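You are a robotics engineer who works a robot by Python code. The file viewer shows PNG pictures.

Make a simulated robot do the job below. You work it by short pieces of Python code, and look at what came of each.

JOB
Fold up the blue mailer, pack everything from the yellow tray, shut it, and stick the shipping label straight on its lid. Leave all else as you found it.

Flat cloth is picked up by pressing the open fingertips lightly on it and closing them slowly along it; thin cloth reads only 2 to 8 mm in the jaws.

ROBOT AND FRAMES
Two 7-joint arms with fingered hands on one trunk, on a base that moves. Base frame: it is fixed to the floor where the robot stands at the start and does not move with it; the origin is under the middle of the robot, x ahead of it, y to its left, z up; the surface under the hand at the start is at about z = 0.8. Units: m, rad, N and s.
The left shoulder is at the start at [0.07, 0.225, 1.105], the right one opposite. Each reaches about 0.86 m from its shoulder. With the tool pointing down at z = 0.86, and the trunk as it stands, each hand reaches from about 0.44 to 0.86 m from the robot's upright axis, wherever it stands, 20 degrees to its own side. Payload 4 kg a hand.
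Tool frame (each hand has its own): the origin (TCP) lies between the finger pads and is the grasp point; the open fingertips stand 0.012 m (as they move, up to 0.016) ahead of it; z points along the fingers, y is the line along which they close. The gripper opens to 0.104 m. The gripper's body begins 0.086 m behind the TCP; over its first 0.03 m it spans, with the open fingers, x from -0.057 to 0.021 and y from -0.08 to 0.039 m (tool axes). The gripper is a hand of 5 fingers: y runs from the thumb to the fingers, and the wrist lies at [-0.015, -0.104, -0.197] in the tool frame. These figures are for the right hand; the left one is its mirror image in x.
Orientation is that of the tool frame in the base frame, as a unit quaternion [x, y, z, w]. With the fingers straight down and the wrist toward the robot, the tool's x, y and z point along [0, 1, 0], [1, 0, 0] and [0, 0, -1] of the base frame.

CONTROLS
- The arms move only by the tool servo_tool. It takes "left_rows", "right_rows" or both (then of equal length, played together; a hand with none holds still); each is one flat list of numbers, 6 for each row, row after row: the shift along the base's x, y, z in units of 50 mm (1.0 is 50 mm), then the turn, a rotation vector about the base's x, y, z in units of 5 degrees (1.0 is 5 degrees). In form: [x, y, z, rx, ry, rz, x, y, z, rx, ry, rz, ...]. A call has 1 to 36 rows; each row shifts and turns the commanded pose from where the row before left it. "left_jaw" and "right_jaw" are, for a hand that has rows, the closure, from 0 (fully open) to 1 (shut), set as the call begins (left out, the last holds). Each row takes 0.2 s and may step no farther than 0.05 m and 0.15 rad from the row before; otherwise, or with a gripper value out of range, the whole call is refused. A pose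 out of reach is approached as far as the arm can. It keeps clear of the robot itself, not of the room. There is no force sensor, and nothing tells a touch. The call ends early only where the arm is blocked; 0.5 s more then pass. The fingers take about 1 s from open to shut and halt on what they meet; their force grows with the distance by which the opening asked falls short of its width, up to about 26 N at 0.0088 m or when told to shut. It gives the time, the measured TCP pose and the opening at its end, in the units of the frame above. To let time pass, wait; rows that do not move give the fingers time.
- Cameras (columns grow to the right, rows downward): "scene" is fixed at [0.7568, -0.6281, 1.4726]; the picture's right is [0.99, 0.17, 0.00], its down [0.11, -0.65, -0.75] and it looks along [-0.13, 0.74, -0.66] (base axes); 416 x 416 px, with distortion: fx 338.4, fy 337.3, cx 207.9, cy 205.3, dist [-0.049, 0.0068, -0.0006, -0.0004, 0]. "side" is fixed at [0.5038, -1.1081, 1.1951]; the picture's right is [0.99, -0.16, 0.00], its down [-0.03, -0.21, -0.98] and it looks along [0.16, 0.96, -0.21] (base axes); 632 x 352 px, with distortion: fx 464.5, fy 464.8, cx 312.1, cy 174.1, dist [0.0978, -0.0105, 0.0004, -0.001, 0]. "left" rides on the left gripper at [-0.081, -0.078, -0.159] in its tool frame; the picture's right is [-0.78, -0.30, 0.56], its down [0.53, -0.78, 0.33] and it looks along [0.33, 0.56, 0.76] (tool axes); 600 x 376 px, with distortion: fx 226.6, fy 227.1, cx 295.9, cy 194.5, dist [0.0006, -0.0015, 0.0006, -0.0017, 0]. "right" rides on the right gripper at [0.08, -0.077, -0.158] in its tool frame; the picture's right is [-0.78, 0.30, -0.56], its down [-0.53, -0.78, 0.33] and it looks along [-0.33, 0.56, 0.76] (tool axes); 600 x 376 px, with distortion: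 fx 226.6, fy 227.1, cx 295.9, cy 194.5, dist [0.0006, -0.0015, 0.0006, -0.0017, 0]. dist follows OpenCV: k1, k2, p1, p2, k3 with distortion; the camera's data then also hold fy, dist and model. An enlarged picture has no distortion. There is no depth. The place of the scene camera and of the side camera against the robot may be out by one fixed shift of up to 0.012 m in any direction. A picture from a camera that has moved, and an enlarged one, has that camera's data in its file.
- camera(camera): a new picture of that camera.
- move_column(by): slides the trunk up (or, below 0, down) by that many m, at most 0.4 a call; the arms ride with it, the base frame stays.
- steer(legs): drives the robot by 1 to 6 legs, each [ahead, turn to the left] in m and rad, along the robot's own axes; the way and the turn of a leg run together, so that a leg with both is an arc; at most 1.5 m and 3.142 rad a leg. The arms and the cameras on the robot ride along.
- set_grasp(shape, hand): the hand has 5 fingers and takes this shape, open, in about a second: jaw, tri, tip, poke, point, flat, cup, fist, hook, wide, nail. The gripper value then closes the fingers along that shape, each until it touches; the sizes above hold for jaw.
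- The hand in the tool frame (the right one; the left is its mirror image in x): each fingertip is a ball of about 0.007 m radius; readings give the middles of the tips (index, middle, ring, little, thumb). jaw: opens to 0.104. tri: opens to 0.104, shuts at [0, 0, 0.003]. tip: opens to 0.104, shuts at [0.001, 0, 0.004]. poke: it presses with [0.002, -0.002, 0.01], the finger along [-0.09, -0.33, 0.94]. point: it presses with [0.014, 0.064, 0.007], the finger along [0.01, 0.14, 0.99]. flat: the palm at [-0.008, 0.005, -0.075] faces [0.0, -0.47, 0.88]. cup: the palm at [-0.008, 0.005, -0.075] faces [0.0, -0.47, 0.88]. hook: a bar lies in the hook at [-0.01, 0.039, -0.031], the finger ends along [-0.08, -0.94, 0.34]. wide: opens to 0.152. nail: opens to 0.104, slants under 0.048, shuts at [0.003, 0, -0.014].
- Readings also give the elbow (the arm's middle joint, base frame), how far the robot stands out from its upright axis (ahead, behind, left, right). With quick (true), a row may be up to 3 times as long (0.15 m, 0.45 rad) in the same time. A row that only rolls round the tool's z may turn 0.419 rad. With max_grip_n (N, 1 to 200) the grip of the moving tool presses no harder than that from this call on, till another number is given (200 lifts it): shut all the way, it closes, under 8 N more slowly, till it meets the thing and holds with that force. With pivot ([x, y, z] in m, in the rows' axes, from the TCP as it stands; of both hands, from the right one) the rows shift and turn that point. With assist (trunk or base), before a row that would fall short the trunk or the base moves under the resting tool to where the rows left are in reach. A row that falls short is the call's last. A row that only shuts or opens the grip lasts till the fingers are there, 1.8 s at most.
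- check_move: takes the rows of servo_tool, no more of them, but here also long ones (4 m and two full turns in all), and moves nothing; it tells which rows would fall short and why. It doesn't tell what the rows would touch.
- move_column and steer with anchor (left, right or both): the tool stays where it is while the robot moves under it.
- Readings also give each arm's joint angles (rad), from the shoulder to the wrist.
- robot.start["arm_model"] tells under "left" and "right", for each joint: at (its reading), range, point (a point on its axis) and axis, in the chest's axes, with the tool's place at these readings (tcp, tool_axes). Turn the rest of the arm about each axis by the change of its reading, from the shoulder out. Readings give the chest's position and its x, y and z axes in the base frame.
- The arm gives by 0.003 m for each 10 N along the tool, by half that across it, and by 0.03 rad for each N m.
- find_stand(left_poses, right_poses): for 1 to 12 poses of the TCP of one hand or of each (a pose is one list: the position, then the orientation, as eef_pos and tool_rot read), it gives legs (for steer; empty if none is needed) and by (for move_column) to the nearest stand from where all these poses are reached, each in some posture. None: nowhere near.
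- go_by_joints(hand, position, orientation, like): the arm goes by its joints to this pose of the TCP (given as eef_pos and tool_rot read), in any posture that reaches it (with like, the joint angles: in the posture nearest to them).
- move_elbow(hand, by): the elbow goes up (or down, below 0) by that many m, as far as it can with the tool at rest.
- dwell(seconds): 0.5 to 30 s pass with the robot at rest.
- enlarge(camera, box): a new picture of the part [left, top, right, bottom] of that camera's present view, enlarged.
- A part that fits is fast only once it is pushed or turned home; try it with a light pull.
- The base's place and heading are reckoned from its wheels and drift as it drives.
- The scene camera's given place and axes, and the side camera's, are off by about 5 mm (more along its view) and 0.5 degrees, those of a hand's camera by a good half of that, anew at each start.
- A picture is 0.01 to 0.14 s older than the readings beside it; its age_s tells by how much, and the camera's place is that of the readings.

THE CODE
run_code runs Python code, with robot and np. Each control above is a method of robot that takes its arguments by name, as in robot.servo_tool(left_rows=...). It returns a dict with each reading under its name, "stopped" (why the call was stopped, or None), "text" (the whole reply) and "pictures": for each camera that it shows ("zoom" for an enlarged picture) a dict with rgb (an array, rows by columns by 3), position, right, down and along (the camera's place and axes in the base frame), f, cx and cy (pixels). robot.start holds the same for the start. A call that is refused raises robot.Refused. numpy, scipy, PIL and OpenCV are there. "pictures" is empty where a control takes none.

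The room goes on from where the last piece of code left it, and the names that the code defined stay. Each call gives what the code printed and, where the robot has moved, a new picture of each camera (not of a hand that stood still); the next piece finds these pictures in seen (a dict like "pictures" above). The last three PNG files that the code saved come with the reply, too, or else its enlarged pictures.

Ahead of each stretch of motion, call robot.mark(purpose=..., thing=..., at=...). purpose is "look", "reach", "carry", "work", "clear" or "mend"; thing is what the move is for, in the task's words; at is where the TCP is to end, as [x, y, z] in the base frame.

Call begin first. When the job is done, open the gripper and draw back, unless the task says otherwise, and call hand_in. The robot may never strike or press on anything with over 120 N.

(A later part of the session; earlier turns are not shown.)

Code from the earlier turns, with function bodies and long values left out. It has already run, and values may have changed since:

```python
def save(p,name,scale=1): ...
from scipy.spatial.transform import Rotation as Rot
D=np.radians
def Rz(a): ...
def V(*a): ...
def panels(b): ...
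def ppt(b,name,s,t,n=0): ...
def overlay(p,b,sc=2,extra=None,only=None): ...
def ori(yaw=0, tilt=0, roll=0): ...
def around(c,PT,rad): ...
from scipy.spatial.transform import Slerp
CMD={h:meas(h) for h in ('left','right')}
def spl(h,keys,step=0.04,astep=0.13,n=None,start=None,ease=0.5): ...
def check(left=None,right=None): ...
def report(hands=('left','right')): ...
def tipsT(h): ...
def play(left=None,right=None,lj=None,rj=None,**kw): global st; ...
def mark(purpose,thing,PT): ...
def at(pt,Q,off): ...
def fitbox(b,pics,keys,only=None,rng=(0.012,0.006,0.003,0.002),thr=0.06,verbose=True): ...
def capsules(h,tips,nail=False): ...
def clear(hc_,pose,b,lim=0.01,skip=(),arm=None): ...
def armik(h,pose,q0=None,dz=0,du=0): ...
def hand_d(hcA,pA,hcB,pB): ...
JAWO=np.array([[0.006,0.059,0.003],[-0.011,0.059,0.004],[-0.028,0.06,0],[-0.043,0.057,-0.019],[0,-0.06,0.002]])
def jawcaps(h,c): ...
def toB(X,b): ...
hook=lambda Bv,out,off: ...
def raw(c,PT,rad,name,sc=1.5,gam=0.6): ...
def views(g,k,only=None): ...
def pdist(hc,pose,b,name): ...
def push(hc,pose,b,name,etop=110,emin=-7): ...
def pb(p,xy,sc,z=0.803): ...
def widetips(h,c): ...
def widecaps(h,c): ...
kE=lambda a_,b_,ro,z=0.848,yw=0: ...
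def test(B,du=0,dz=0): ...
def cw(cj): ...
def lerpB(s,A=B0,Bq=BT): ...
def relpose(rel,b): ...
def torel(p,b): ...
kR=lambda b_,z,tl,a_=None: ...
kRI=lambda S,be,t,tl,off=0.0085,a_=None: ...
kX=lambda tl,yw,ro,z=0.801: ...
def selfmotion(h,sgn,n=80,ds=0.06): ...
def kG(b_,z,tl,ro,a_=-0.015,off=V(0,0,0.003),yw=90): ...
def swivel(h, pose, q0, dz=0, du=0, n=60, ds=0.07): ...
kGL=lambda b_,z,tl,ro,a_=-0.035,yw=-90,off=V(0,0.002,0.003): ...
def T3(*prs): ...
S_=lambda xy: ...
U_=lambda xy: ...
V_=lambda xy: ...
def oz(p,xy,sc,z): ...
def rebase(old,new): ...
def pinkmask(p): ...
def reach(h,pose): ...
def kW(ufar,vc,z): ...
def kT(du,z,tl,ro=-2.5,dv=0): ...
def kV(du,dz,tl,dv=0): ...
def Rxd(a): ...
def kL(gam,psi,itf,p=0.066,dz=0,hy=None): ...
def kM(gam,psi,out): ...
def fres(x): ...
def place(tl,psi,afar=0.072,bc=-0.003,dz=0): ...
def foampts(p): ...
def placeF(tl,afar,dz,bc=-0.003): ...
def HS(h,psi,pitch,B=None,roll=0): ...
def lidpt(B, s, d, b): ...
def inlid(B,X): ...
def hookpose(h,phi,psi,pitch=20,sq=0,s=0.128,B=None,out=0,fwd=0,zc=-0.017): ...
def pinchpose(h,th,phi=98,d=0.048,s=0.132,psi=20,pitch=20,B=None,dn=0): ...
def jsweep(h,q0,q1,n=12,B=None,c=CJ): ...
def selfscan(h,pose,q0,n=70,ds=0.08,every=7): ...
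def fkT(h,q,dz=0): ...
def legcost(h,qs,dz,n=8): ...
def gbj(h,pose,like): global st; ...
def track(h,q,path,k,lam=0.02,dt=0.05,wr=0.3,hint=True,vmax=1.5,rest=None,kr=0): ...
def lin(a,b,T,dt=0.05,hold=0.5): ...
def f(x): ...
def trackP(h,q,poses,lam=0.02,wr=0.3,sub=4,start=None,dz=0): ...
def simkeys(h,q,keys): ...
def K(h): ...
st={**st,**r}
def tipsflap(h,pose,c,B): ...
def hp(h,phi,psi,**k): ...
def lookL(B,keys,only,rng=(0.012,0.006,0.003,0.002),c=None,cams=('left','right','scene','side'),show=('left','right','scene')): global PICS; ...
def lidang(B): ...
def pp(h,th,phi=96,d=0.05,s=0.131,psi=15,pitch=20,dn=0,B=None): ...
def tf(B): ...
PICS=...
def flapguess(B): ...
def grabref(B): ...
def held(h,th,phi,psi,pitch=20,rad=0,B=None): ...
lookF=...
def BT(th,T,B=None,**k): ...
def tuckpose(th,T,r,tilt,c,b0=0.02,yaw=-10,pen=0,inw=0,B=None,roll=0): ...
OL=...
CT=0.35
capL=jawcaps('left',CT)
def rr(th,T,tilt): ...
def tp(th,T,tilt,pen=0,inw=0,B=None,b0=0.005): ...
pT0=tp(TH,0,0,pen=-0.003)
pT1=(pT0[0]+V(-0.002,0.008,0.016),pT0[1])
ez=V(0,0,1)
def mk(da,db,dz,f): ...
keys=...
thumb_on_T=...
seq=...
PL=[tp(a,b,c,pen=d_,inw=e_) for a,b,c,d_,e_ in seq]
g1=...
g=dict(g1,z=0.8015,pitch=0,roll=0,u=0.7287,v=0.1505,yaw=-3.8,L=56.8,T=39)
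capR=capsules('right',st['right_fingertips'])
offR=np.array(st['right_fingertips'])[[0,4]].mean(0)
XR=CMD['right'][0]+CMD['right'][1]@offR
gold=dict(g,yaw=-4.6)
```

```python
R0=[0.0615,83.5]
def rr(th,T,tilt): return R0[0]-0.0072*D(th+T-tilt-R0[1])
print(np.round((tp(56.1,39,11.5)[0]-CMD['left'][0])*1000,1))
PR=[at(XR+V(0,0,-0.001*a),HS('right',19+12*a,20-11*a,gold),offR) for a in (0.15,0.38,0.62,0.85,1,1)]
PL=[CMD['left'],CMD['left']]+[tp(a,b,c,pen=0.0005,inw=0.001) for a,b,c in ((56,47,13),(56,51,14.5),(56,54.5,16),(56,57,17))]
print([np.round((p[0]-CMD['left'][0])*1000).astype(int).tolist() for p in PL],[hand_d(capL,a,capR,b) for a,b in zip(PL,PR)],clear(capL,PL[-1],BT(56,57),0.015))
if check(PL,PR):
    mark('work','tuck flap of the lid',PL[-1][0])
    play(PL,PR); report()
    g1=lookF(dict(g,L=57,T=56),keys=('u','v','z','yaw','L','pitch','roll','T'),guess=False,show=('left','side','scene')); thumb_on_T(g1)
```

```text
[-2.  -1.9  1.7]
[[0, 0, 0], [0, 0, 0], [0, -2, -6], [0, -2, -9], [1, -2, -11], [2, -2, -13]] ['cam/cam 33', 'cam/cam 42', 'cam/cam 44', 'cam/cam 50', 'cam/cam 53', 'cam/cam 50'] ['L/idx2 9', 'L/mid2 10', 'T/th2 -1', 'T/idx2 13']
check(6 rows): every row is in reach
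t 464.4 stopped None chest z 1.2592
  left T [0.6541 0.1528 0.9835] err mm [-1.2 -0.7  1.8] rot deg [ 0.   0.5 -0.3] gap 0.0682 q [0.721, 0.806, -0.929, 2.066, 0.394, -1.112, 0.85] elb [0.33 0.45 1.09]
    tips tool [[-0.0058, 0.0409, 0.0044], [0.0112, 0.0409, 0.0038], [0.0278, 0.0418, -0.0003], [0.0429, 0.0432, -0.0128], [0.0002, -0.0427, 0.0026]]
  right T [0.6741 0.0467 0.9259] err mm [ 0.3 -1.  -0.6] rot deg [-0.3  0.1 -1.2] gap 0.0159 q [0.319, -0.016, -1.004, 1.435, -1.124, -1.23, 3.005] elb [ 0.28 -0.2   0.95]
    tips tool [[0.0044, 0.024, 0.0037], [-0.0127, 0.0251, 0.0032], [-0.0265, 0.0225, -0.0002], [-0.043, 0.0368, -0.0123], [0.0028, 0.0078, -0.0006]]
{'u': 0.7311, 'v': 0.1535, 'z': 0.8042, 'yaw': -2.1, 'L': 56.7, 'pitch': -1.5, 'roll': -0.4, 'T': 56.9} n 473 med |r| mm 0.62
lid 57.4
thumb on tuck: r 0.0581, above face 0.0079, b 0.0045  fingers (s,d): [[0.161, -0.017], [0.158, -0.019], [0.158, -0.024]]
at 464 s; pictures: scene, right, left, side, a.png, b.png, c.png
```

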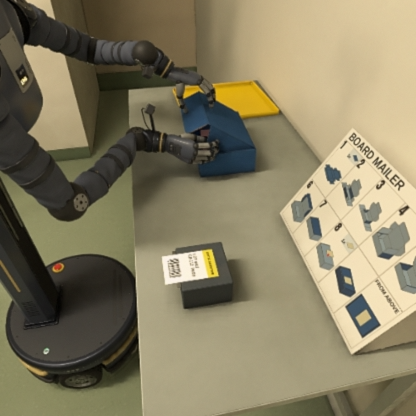

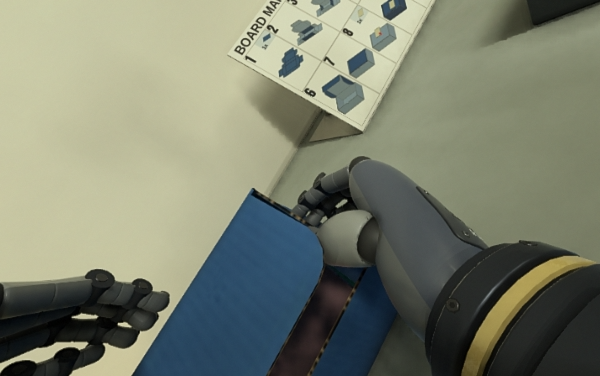

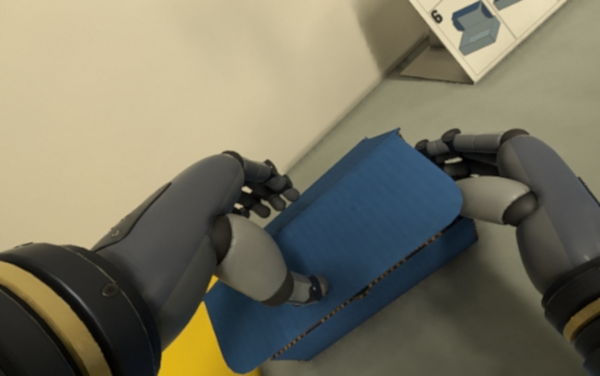

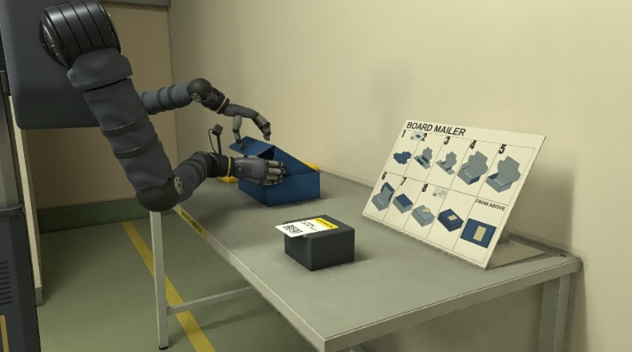

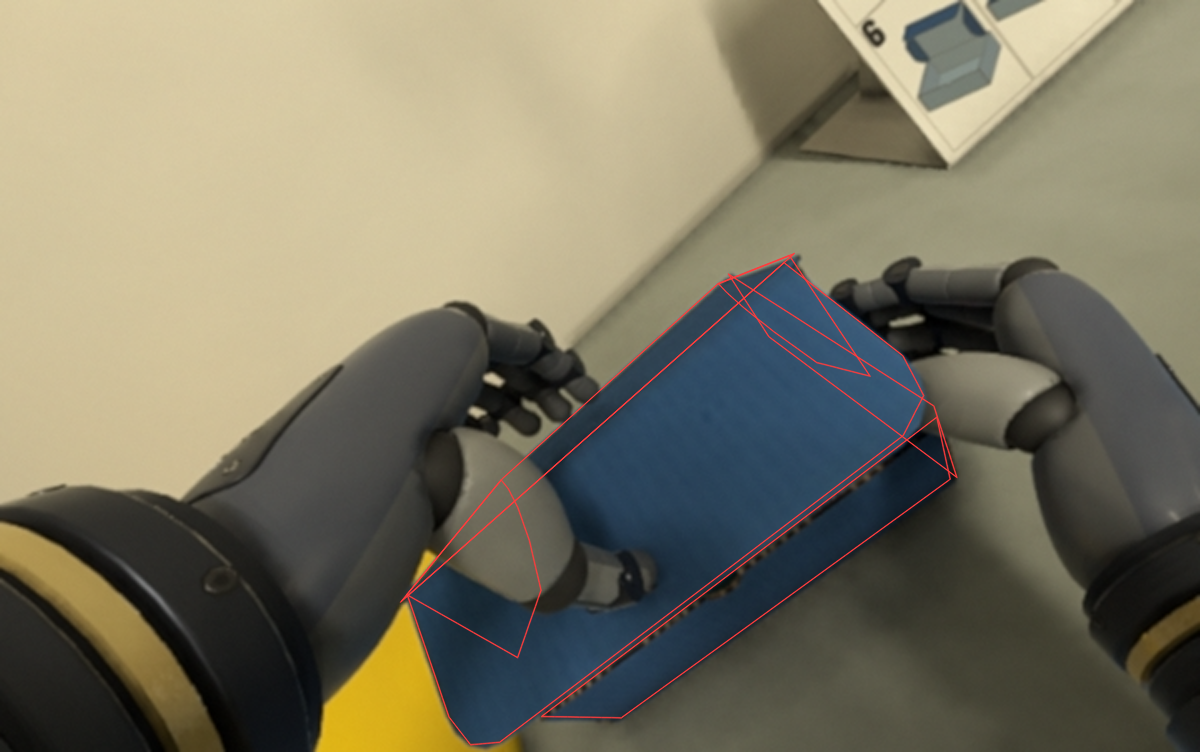

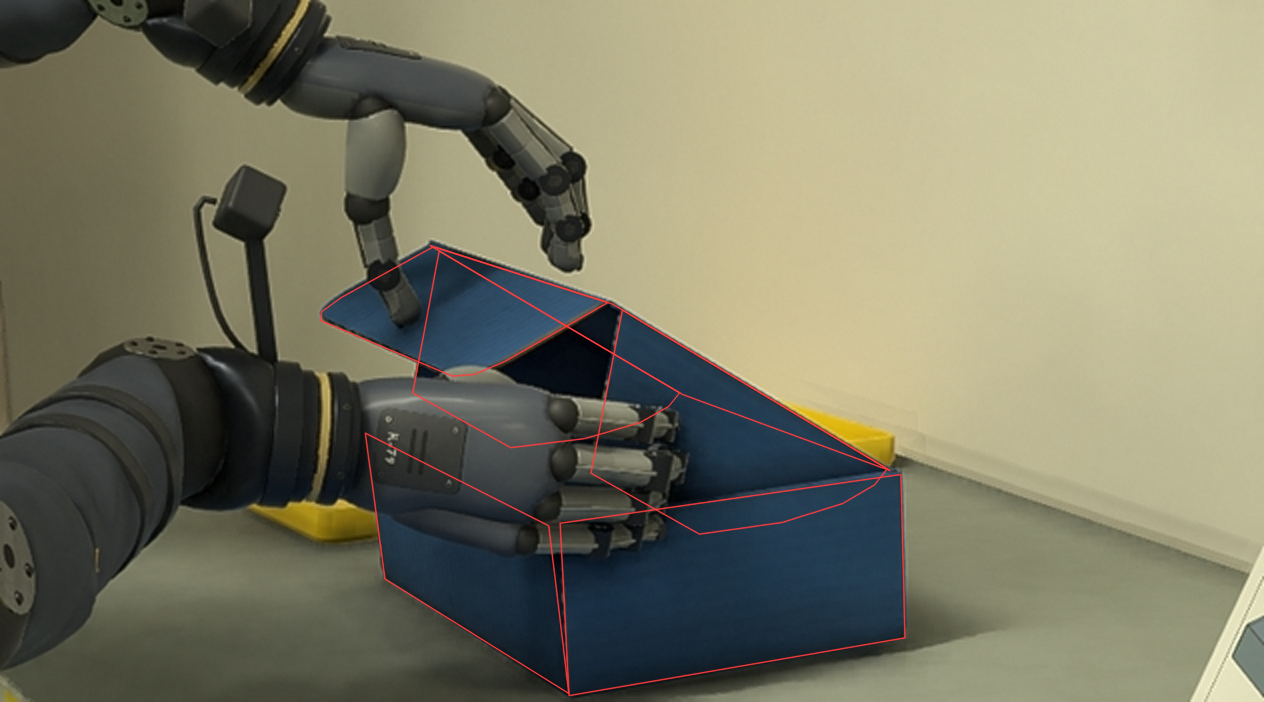

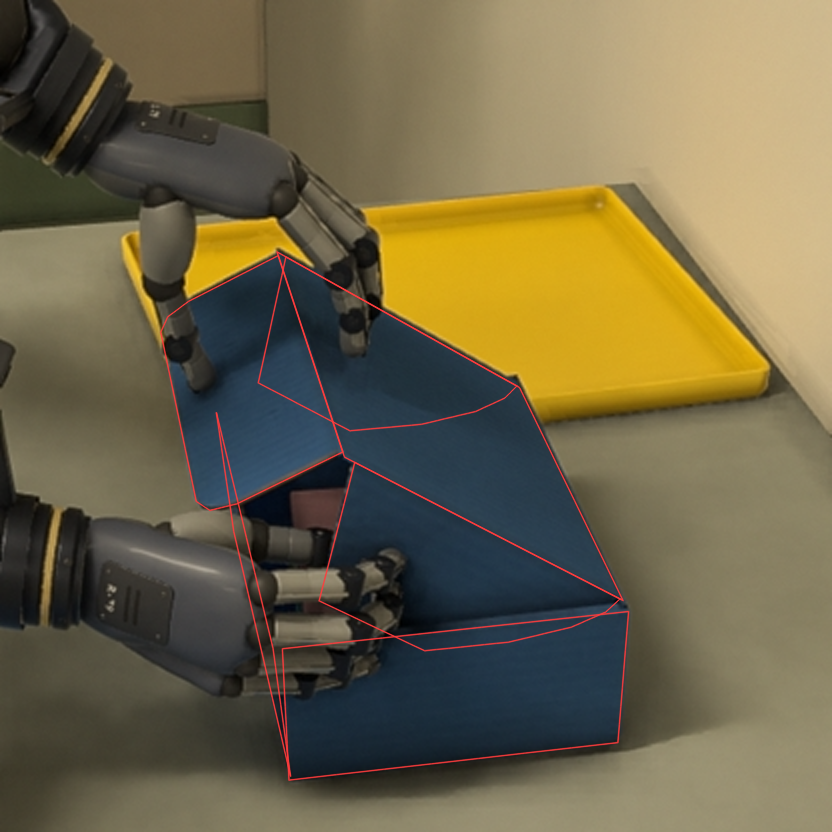

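```python
CR=0.72; capR=jawcaps('right',CR); P0,Q0=CMD['right']; ea_=Rz(D(g1['yaw']))@V(1,0,0); eb_=Rz(D(g1['yaw']))@V(0,1,0)
Qlab=ori(0,60,0); S=Slerp([0,1],Rot.from_matrix(np.array([Q0,Qlab])))
def mk(da,db,dz,f): return (P0+da*ea_+db*eb_+dz*ez,S(f).as_matrix())
PR=[mk(0,-0.002,-0.001,0),mk(0,-0.005,-0.001,0),mk(-0.002,-0.008,0,0)]
PR+=spl('right',[mk(-0.018,-0.019,0.001,0),mk(-0.042,-0.046,0.003,0.0),mk(-0.075,-0.10,0.012,0.16),mk(-0.10,-0.17,0.025,0.42)],start=PR[-1],step=0.025,astep=0.13)
for p in PR: print(np.round(p[0],3),clear(capR,p,g1,0.008),hand_d(capL,CMD['left'],capR,p))
if check(None,PR):
    mark('clear','right dust flap',PR[-1][0])
    play(None,PR,rj=cw(CR)); report()
    g1=lookF(dict(g1,pitch=0,roll=0,z=0.8015,T=52,L=58),keys=('u','v','z','yaw','L','pitch','roll','T'),guess=False,show=('left','side','scene')); thumb_on_T(g1)
```

```text
[0.674 0.046 0.925] ['eFR/lit2 -2', 'eFR/ring_f2 4', 'T/th0 -1', 'T/th1 8', 'dR/mid2 -4', 'dR/idx2 -3', 'SR/lit2 -5', 'SR/ring_f2 1', 'bR/lit2 -4', 'bR/ring_f2 1', 'IR/ring_f2 1', 'IR/lit2 2'] cam/cam 52
[0.674 0.043 0.925] ['eFR/lit2 1', 'eFR/ring_f2 4', 'T/th0 -0', 'T/th1 8', 'dR/mid2 -1', 'dR/idx2 -0', 'SR/lit2 -2', 'SR/ring_f2 1', 'bR/lit2 -1', 'bR/ring_f2 1', 'IR/ring_f2 3', 'IR/lit2 5'] cam/cam 54
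[0.672 0.04  0.926] ['eFR/lit2 4', 'eFR/ring_f2 6', 'T/th0 -0', 'T/th1 6', 'dR/mid2 2', 'dR/idx2 3', 'SR/lit2 1', 'SR/ring_f2 2', 'bR/lit2 1', 'bR/ring_f2 2', 'IR/ring_f2 5', 'IR/lit2 8'] cam/cam 55
[0.656 0.03  0.927] ['T/th0 3', 'T/th1 5'] cam/cam 63
[0.641 0.016 0.928] [] cam/cam 77
[ 0.626 -0.002  0.93 ] [] cam/cam 93
[ 0.612 -0.022  0.933] [] cam/cam 106
[ 0.599 -0.043  0.937] [] cam/cam 121
[ 0.588 -0.064  0.941] [] cam/cam 135
[ 0.58  -0.084  0.945] [] cam/cam 148
[ 0.573 -0.102  0.948] [] cam/cam 160
[ 0.568 -0.119  0.951] [] cam/cam 172
check(12 rows): every row is in reach
t 467.4 stopped None chest z 1.2589
  left T [0.6545 0.1531 0.9837] err mm [-0.8 -0.4  2. ] rot deg [ 0.1  0.3 -0.1] gap 0.0687 q [0.721, 0.805, -0.929, 2.065, 0.391, -1.11, 0.852] elb [0.33 0.45 1.08]
    tips tool [[-0.0058, 0.0409, 0.0044], [0.0112, 0.0409, 0.0038], [0.0278, 0.0418, -0.0003], [0.0429, 0.0432, -0.0128], [-0.0002, -0.0419, 0.0023]]
  right T [ 0.5686 -0.1168  0.9515] err mm [0.9 1.7 0. ] rot deg [ 0.  -0.4 -0.5] gap 0.0293 q [0.084, 0.585, -1.04, 2.063, -1.211, -1.293, 2.466] elb [ 0.21 -0.39  0.98]
    tips tool [[0.0066, 0.0204, 0.0039], [-0.0117, 0.0228, 0.0034], [-0.0279, 0.0228, 0.0011], [-0.043, 0.0248, -0.0123], [0.0002, -0.0232, 0.0036]]
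{'u': 0.7298, 'v': 0.1517, 'z': 0.8016, 'yaw': -3.2, 'L': 58.8, 'pitch': 0.4, 'roll': -0.4, 'T': 51.3} n 536 med |r| mm 0.65
lid 57.6
thumb on tuck: r 0.0570, above face 0.0088, b 0.0037  fingers (s,d): [[0.165, -0.022], [0.163, -0.024], [0.163, -0.029]]
at 467 s; pictures: scene, right, side, a.png, b.png, c.png
```

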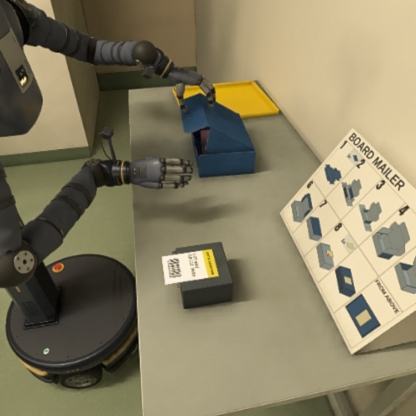

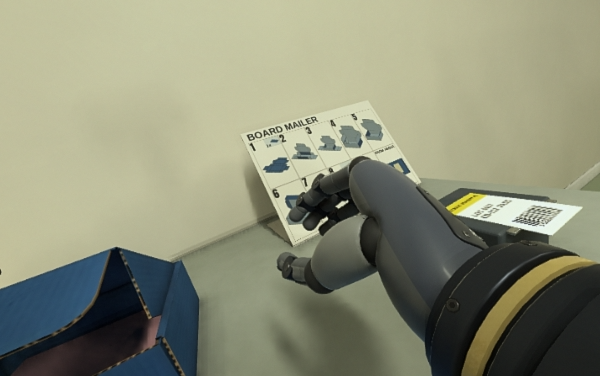

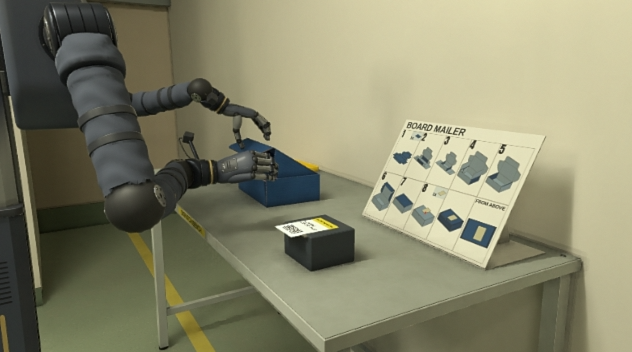

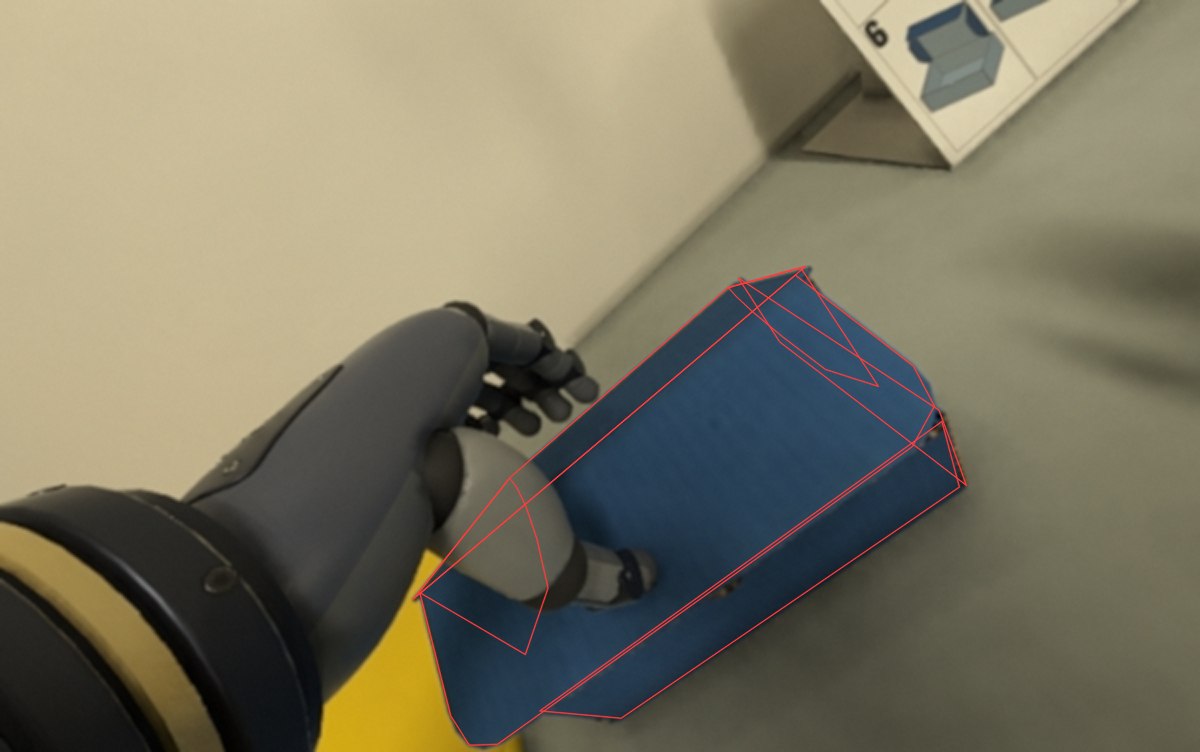

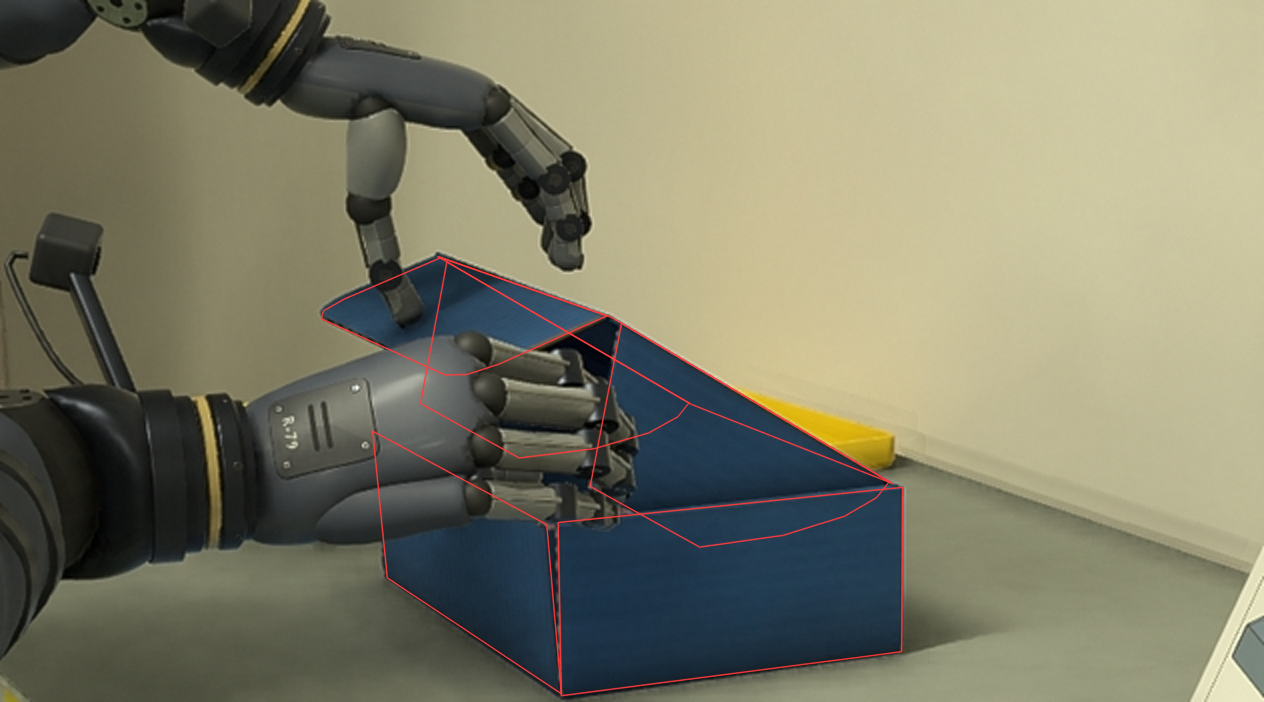

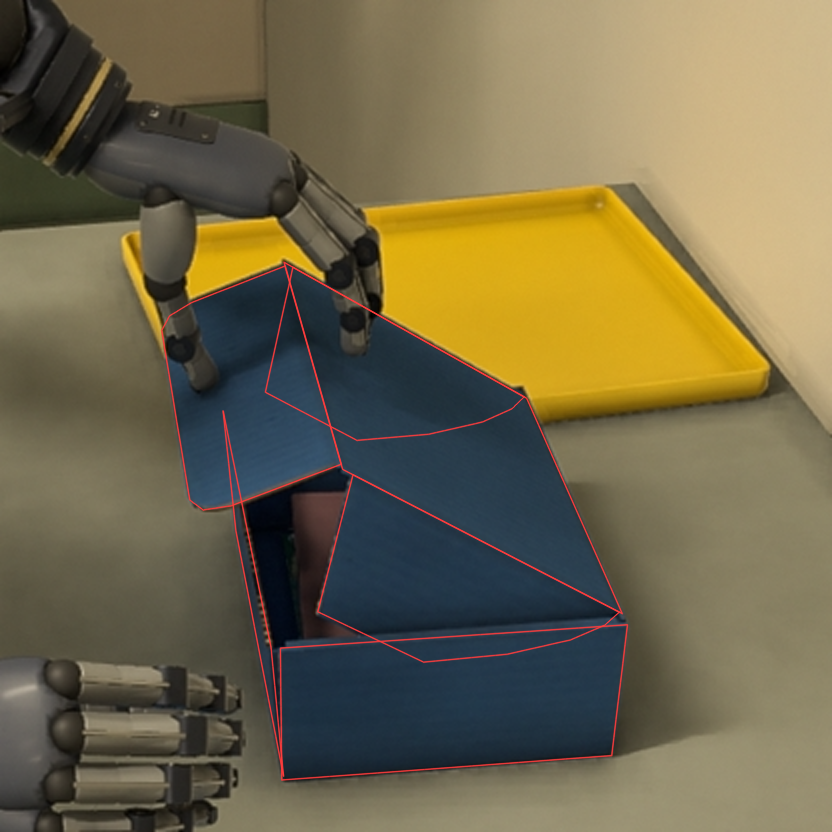

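```python
g=dict(g1,z=0.8015,pitch=0,roll=0,L=58.6); g['u']-=0.0005; g['v']-=0.0005
R0=[0.0585,57.8+51.3-17]
def tp(th,T,tilt,pen=0,inw=0,B=None,b0=0.004): return tuckpose(th,T,rr(th,T,tilt),tilt,CT,b0=b0,yaw=-10.6,pen=pen,inw=inw,B=B)[0]
print('now vs model',np.round((tp(57.8,51.3,17,pen=0.0005,inw=0.001)[0]-CMD['left'][0])*1000,1))
seq=[(58,55,18),(58.3,61,19.5),(58.6,68,21.5),(59,75,23.5),(59.4,82,25.5),(59.7,87,27),(59.8,89,27.5)]
PL=[tp(a,b,c,pen=0.001,inw=0.001) for a,b,c in seq]
for p,s_ in zip(PL,seq): print(np.round((p[0]-CMD['left'][0])*1000).astype(int),clear(capL,p,BT(s_[0],s_[1]),0.015))
if check(PL):
    mark('work','tuck flap of the lid',PL[-1][0])
    play(PL); report(('left',))
    g1=lookF(dict(g,L=60.6,T=87),keys=('u','v','z','yaw','L','pitch','roll','T'),guess=False,show=('left','right','scene')); thumb_on_T(g1)
    def edgeinfo(B):
        e=toB(ppt(B,'T',0,0.0775,-0.0015),B); f_=toB(ppt(B,'F',0,0.0825,0.0015),B); print('tuck edge: inside front wall by %.1f mm, above it by %.1f mm'%((e[0]-f_[0])*1000,(e[2]-f_[2])*1000))
    edgeinfo(g1)
```

```text
now vs model [-2.2 -1.3 -0.2]
[-1 -1 -4] ['L/idx2 10', 'L/mid2 12', 'T/th2 -2', 'T/idx2 14']
[  0  -1 -10] ['L/idx2 8', 'L/mid2 9', 'T/th2 -2', 'T/idx2 15']
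[  3  -1 -15] ['L/idx2 7', 'L/mid2 8', 'T/th2 -1']
[  6  -1 -21] ['L/idx2 6', 'L/mid2 7', 'T/th2 -1']
[ 10  -2 -25] ['L/idx2 5', 'L/mid2 7', 'T/th2 -1']
[ 13  -2 -28] ['L/idx2 6', 'L/mid2 7', 'T/th2 -1']
[ 14  -2 -29] ['L/idx2 6', 'L/mid2 7', 'T/th2 -2']
check(7 rows): every row is in reach
t 469.1 stopped None chest z 1.2589
  left T [0.6679 0.1531 0.9531] err mm [-1.5  1.2  0.9] rot deg [-0.1  0.6  0.3] gap 0.0669 q [0.548, 0.787, -0.906, 2.011, 0.068, -0.881, 0.967] elb [0.3  0.45 1.06]
    tips tool [[-0.0058, 0.0409, 0.0044], [0.0112, 0.0409, 0.0038], [0.0278, 0.0418, -0.0003], [0.0429, 0.0432, -0.0128], [-0.0002, -0.0419, 0.0023]]
{'u': 0.7292, 'v': 0.1536, 'z': 0.8026, 'yaw': -2.7, 'L': 62.1, 'pitch': 0.1, 'roll': 0.4, 'T': 92.9} n 244 med |r| mm 0.55
lid 61.2
thumb on tuck: r 0.0493, above face 0.0125, b 0.0038  fingers (s,d): [[0.14, -0.016], [0.138, -0.018], [0.138, -0.022]]
tuck edge: inside front wall by -4.7 mm, above it by 15.9 mm
at 469 s; pictures: scene, left, side, a.png, b.png, c.png
```

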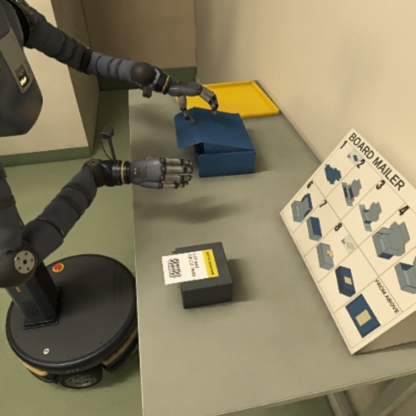

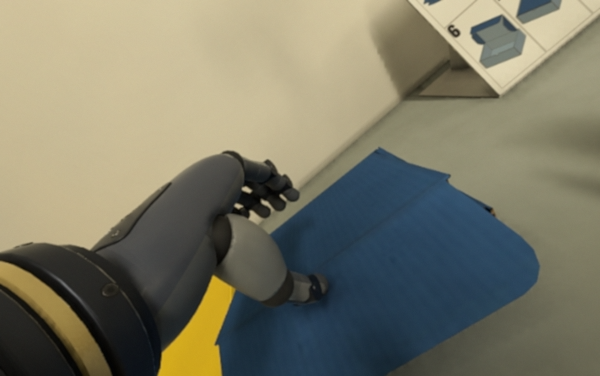

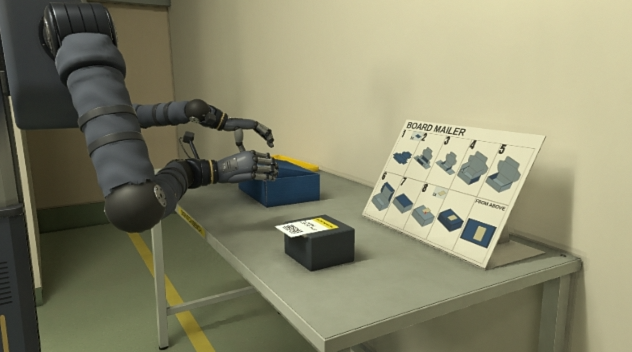

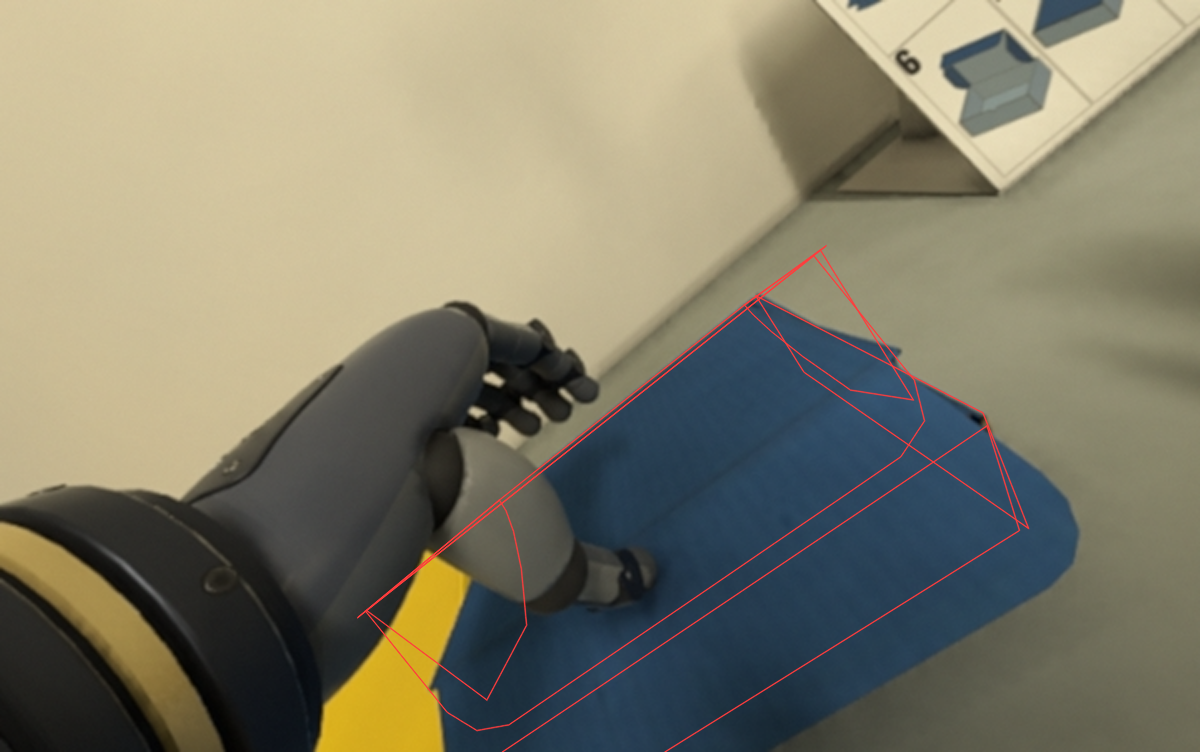

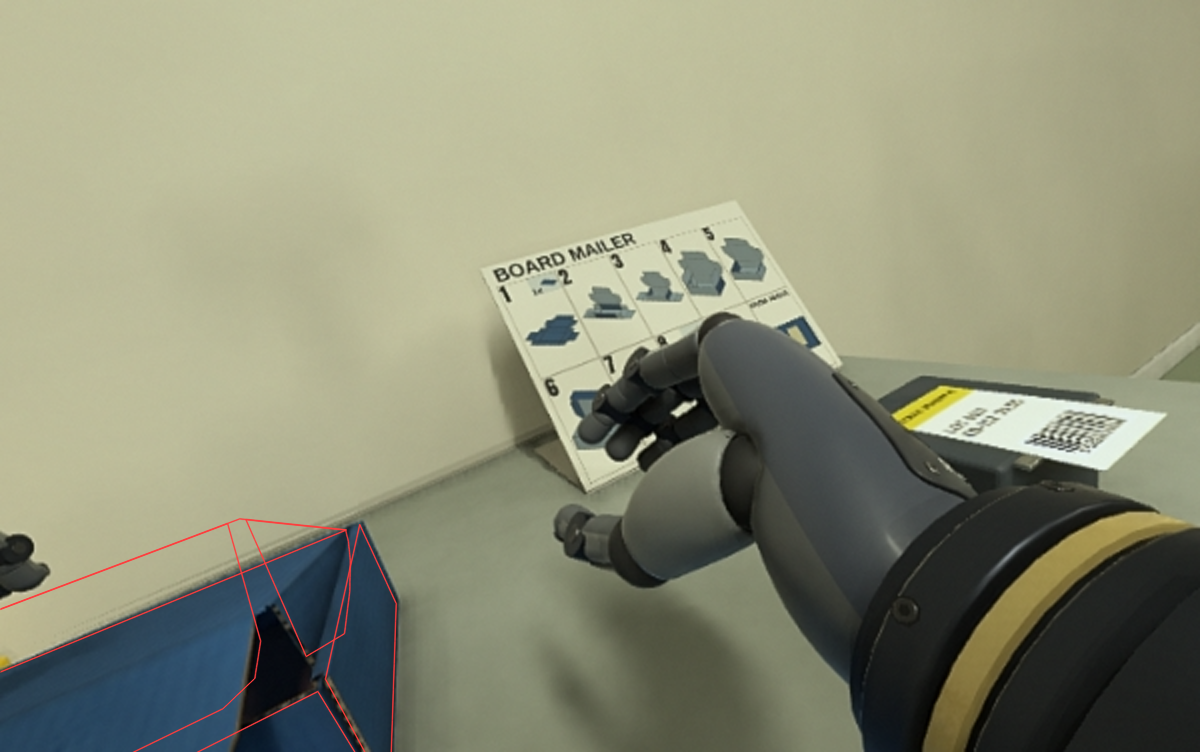

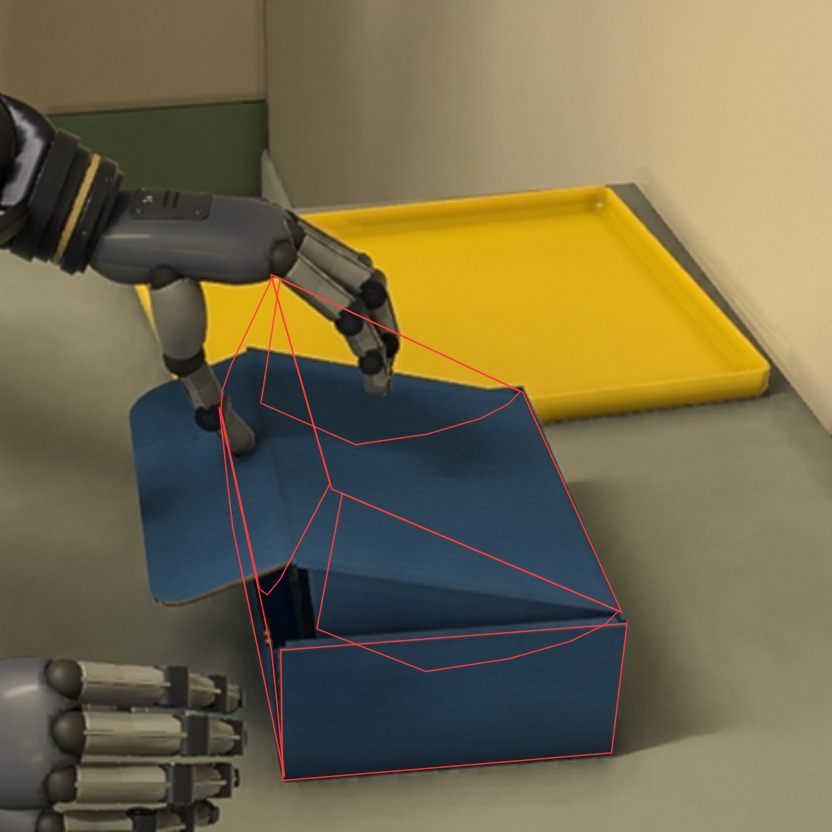

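```python
g1=fitbox(dict(g,L=80,T=25),list(PICS.values()),['u','v','z','yaw','L','pitch','roll','T'],only=['L','T','dR','SR'],rng=(0.012,0.006,0.003,0.002)); print(lidang(g1)); thumb_on_T(g1)
save(overlay(PICS['scene'],g1,2,only=OL),'a.png'); save(overlay(PICS['left'],g1,2,only=OL),'b.png')
p=around('scene',tipsT('left')[4],0.06); save(p,'c.png',2)
```

```text
{'u': 0.7292, 'v': 0.1522, 'z': 0.8016, 'yaw': -3.1, 'L': 77.5, 'pitch': 0.6, 'roll': -0.4, 'T': 34.2} n 313 med |r| mm 0.54
76.13605348950179
thumb on tuck: r 0.0151, above face 0.0105, b 0.0034  fingers (s,d): [[0.132, -0.053], [0.13, -0.055], [0.129, -0.059]]
at 469 s; pictures: a.png, b.png, c.png
```

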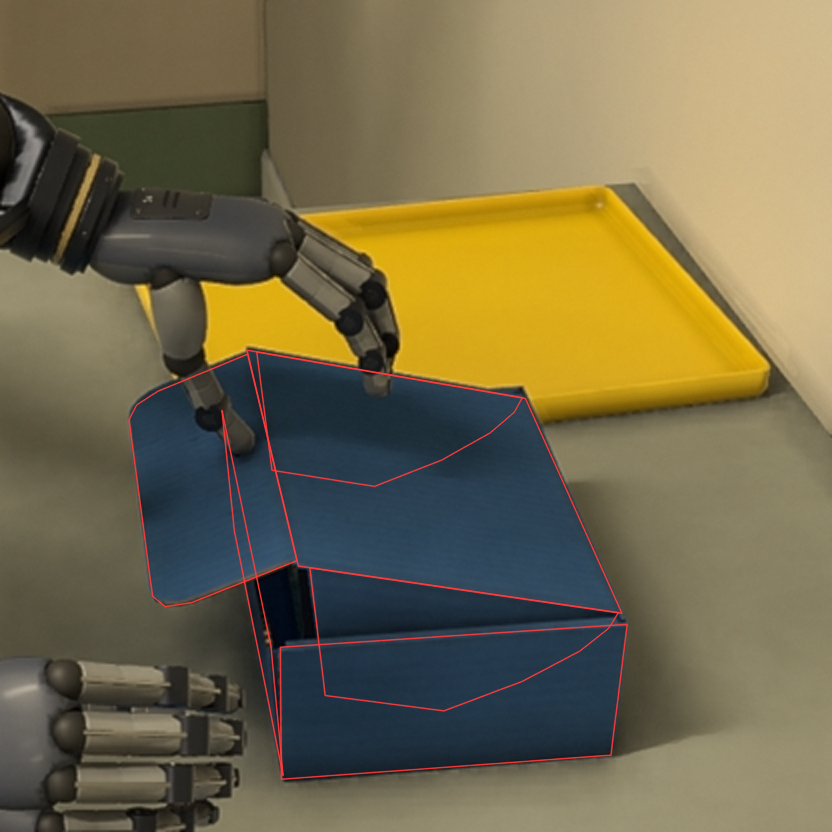

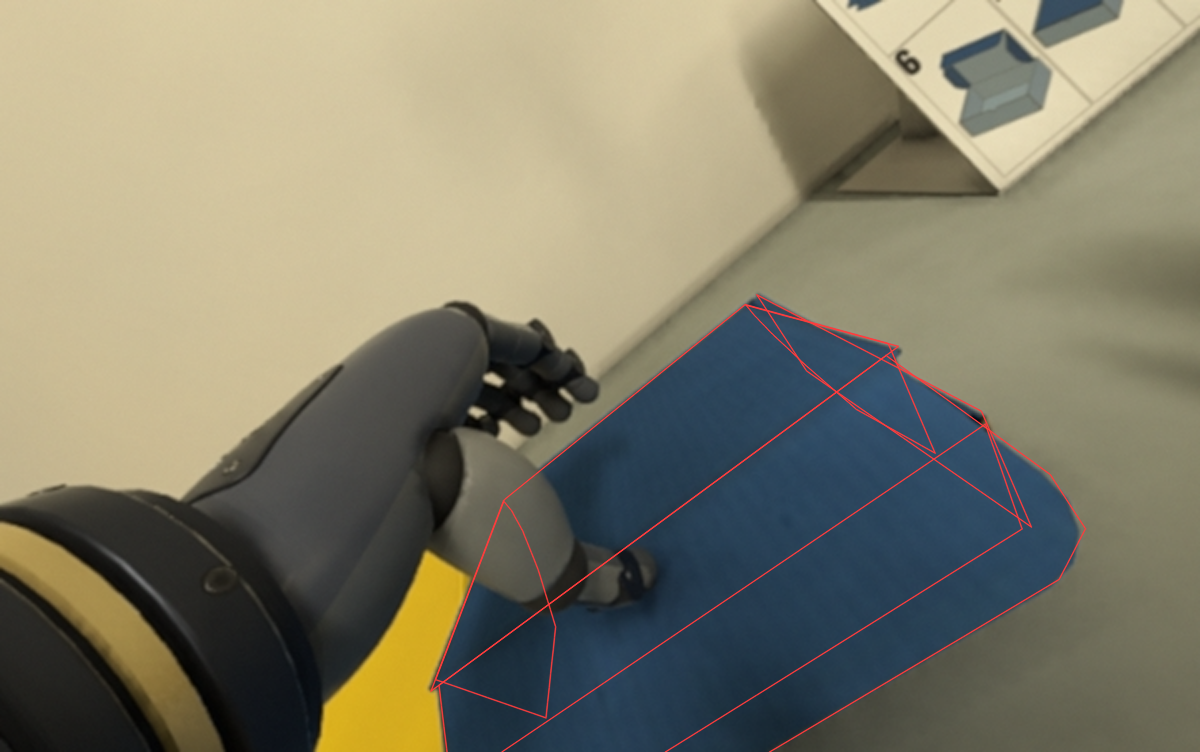

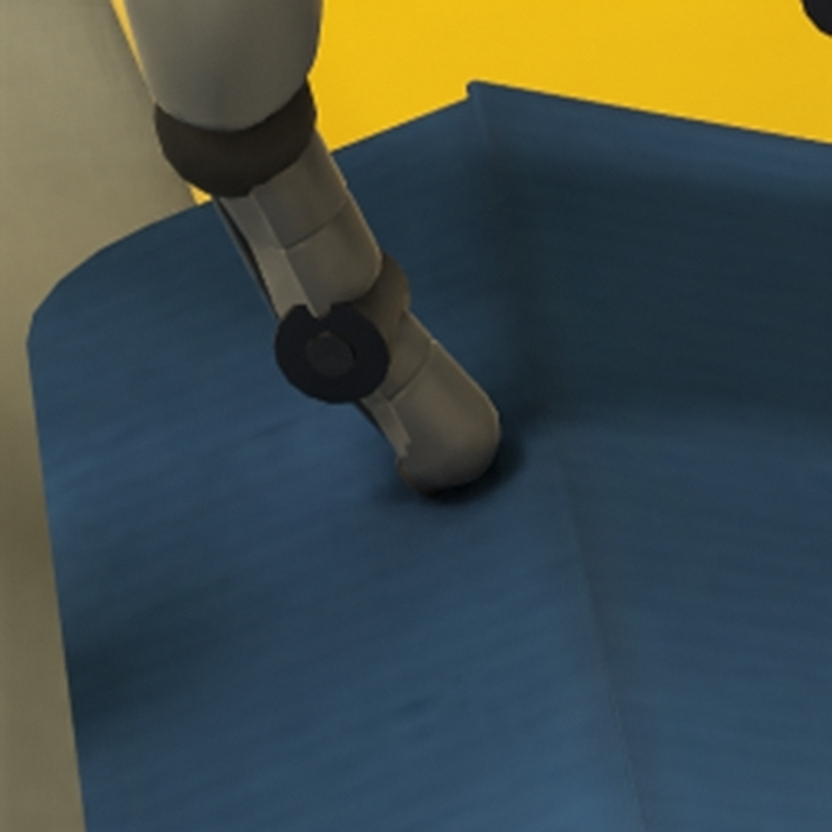

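```python
g=dict(g1,z=0.8015,pitch=0,roll=0,u=0.7292,v=0.1515,yaw=-3.1,L=77.2)
CT=0.0; capL=jawcaps('left',CT)
def tq(th,T,r,tilt,up=0.007,B=None,b0=0.003,yaw=-10): return tuckpose(th,T,r,tilt,CT,b0=b0,yaw=yaw,pen=0.007-up,B=B)[0]
for th,T,r,tilt in ((57,29,0.076,-3),(57,45,0.076,2),(57,60,0.076,7),(57.5,75,0.075,13),(58.5,88,0.074,19),(60.5,100,0.073,24),(62,107,0.072,27),(64,107,0.072,27)):
    p=tq(th,T,r,tilt); Bq=BT(th,T); e=toB(ppt(Bq,'T',0,0.0775,-0.0015),Bq); print(th,T,np.round(toB(p[0],g),3),'edge %.4f %.4f'%(e[0],e[2]-0.884),clear(capL,p,Bq,0.02,skip=('dL','dR','B','eFL','eFR')))
pH=tq(57,29,0.070,-2,up=0.010)
mid=(CMD['left'][0]*0.5+pH[0]*0.5+V(0.003,0,0.006),Slerp([0,1],Rot.from_matrix(np.array([CMD['left'][1],pH[1]])))(0.45).as_matrix())
PL=spl('left',[mid,pH],n=9)
for p in PL: print(np.round(toB(p[0]+p[1]@(JAWO[4]*V(-1,1,1)),g),3),np.round(toB(p[0]+p[1]@(JAWO[0]*V(-1,1,1)),g),3))
if check(PL):
    mark('mend','tuck flap of the lid',pH[0])
    play(PL,lj=cw(CT)); report(('left',))
    p=around('scene',V(0.70,0.15,0.94),0.18); save(p,'a.png',2)
```

```text
57 29 [-0.073 -0.007  0.993] edge -0.1336 0.1032 ['L/idx2 19', 'L/mid2 20', 'T/th2 -1', 'T/th1 19']
57 45 [-0.074 -0.007  0.977] edge -0.1325 0.0817 ['L/idx2 10', 'L/mid2 10', 'T/th2 -0', 'T/th1 18']
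57 60 [-0.07  -0.007  0.963] edge -0.1261 0.0625 ['L/idx2 4', 'L/mid2 5', 'T/th2 -0', 'T/th1 16']
57.5 75 [-0.061 -0.007  0.95 ] edge -0.1154 0.0438 ['L/idx2 4', 'L/mid2 5', 'T/th2 -0', 'T/th1 13']
58.5 88 [-0.052 -0.007  0.941] edge -0.1029 0.0286 ['L/idx2 8', 'L/mid2 8', 'T/th2 -1', 'T/th1 11']
60.5 100 [-0.041 -0.006  0.931] edge -0.0892 0.0146 ['F/th2 12', 'L/idx2 12', 'L/mid2 13', 'T/th2 -0', 'T/th1 8']
62 107 [-0.034 -0.006  0.927] edge -0.0804 0.0074 ['F/th2 8', 'L/idx2 16', 'L/mid2 17', 'T/th2 -0', 'T/th1 6']
64 107 [-0.035 -0.006  0.921] edge -0.0805 0.0014 ['F/th2 3', 'L/idx2 13', 'L/mid2 14', 'T/th2 -0', 'T/th1 5']
[-0.112  0.007  0.932] [-0.007 -0.019  0.981]
[-0.114  0.006  0.943] [-0.006 -0.02   0.986]
[-0.115  0.006  0.953] [-0.005 -0.021  0.989]
[-0.117  0.005  0.963] [-0.004 -0.021  0.992]
[-0.118  0.005  0.972] [-0.004 -0.022  0.993]
[-0.12   0.005  0.98 ] [-0.005 -0.022  0.994]
[-0.122  0.004  0.987] [-0.006 -0.023  0.994]
[-0.124  0.003  0.992] [-0.008 -0.023  0.993]
[-0.125  0.003  0.997] [-0.009 -0.024  0.992]
check(9 rows): every row is in reach
t 471.4 stopped None chest z 1.2596
  left T [0.6639 0.1482 0.9985] err mm [1.3 0.5 1.9] rot deg [-0.2  0.1  0.1] gap 0.1004 q [0.953, 0.67, -0.953, 1.862, 0.757, -1.412, 0.709] elb [0.38 0.42 1.11]
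    tips tool [[-0.0055, 0.0541, 0.0045], [0.0107, 0.059, 0.0036], [0.0284, 0.0597, 0.0008], [0.0428, 0.0571, -0.0195], [-0.0005, -0.0598, 0.0013]]
at 471 s; pictures: scene, left, side, a.png
```

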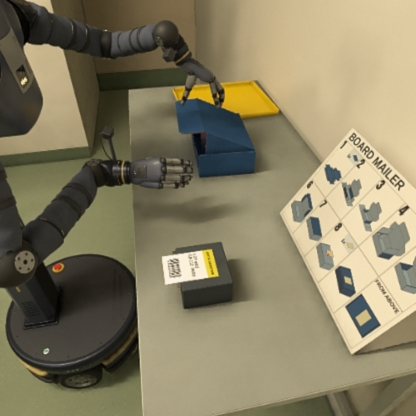

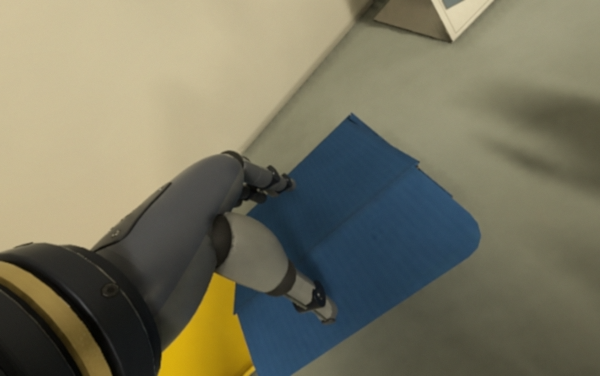

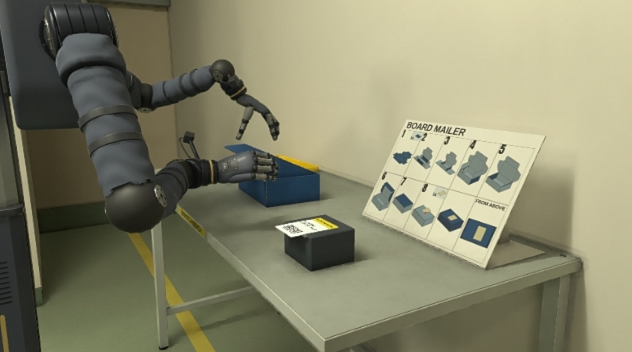

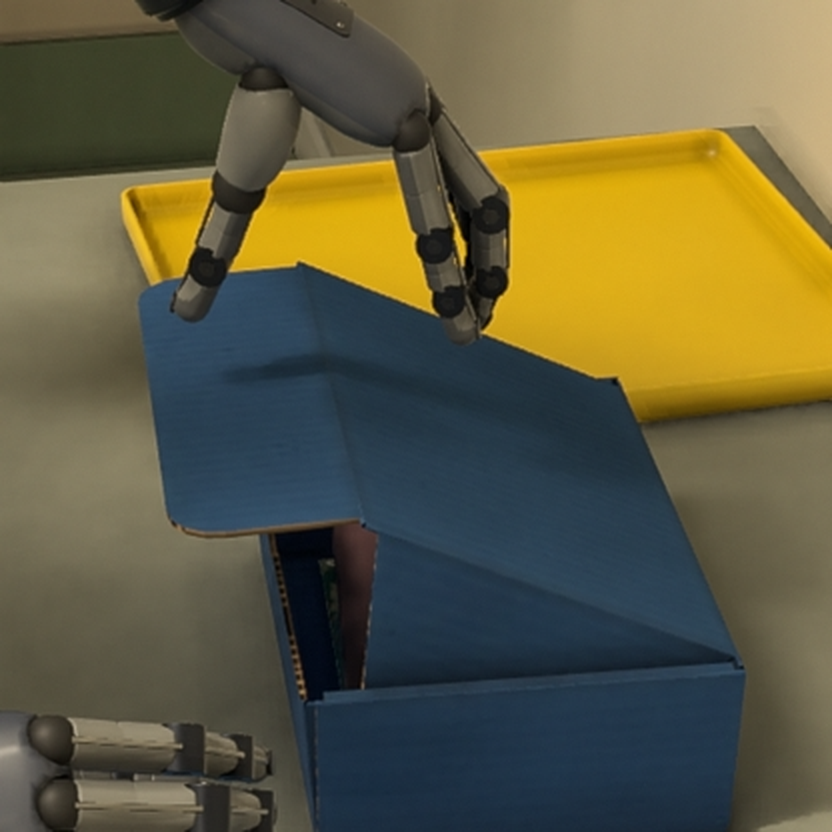

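```python
OL=['L','T','dR','SR','F']
g1=lookF(dict(g,L=64,T=28),keys=('u','v','z','yaw','L','pitch','roll','T'),guess=False,show=('left','right','scene'),c=V(0.70,0.15,0.92)); thumb_on_T(g1)
```

```text
{'u': 0.7297, 'v': 0.1505, 'z': 0.802, 'yaw': -3.2, 'L': 65.9, 'pitch': 0.1, 'roll': -0.5, 'T': 27.5} n 476 med |r| mm 0.62
lid 65.0
thumb on tuck: r 0.0546, above face 0.0409, b 0.0031  fingers (s,d): [[0.139, -0.053], [0.133, -0.057], [0.13, -0.061]]
at 471 s; pictures: a.png, b.png, c.png
```

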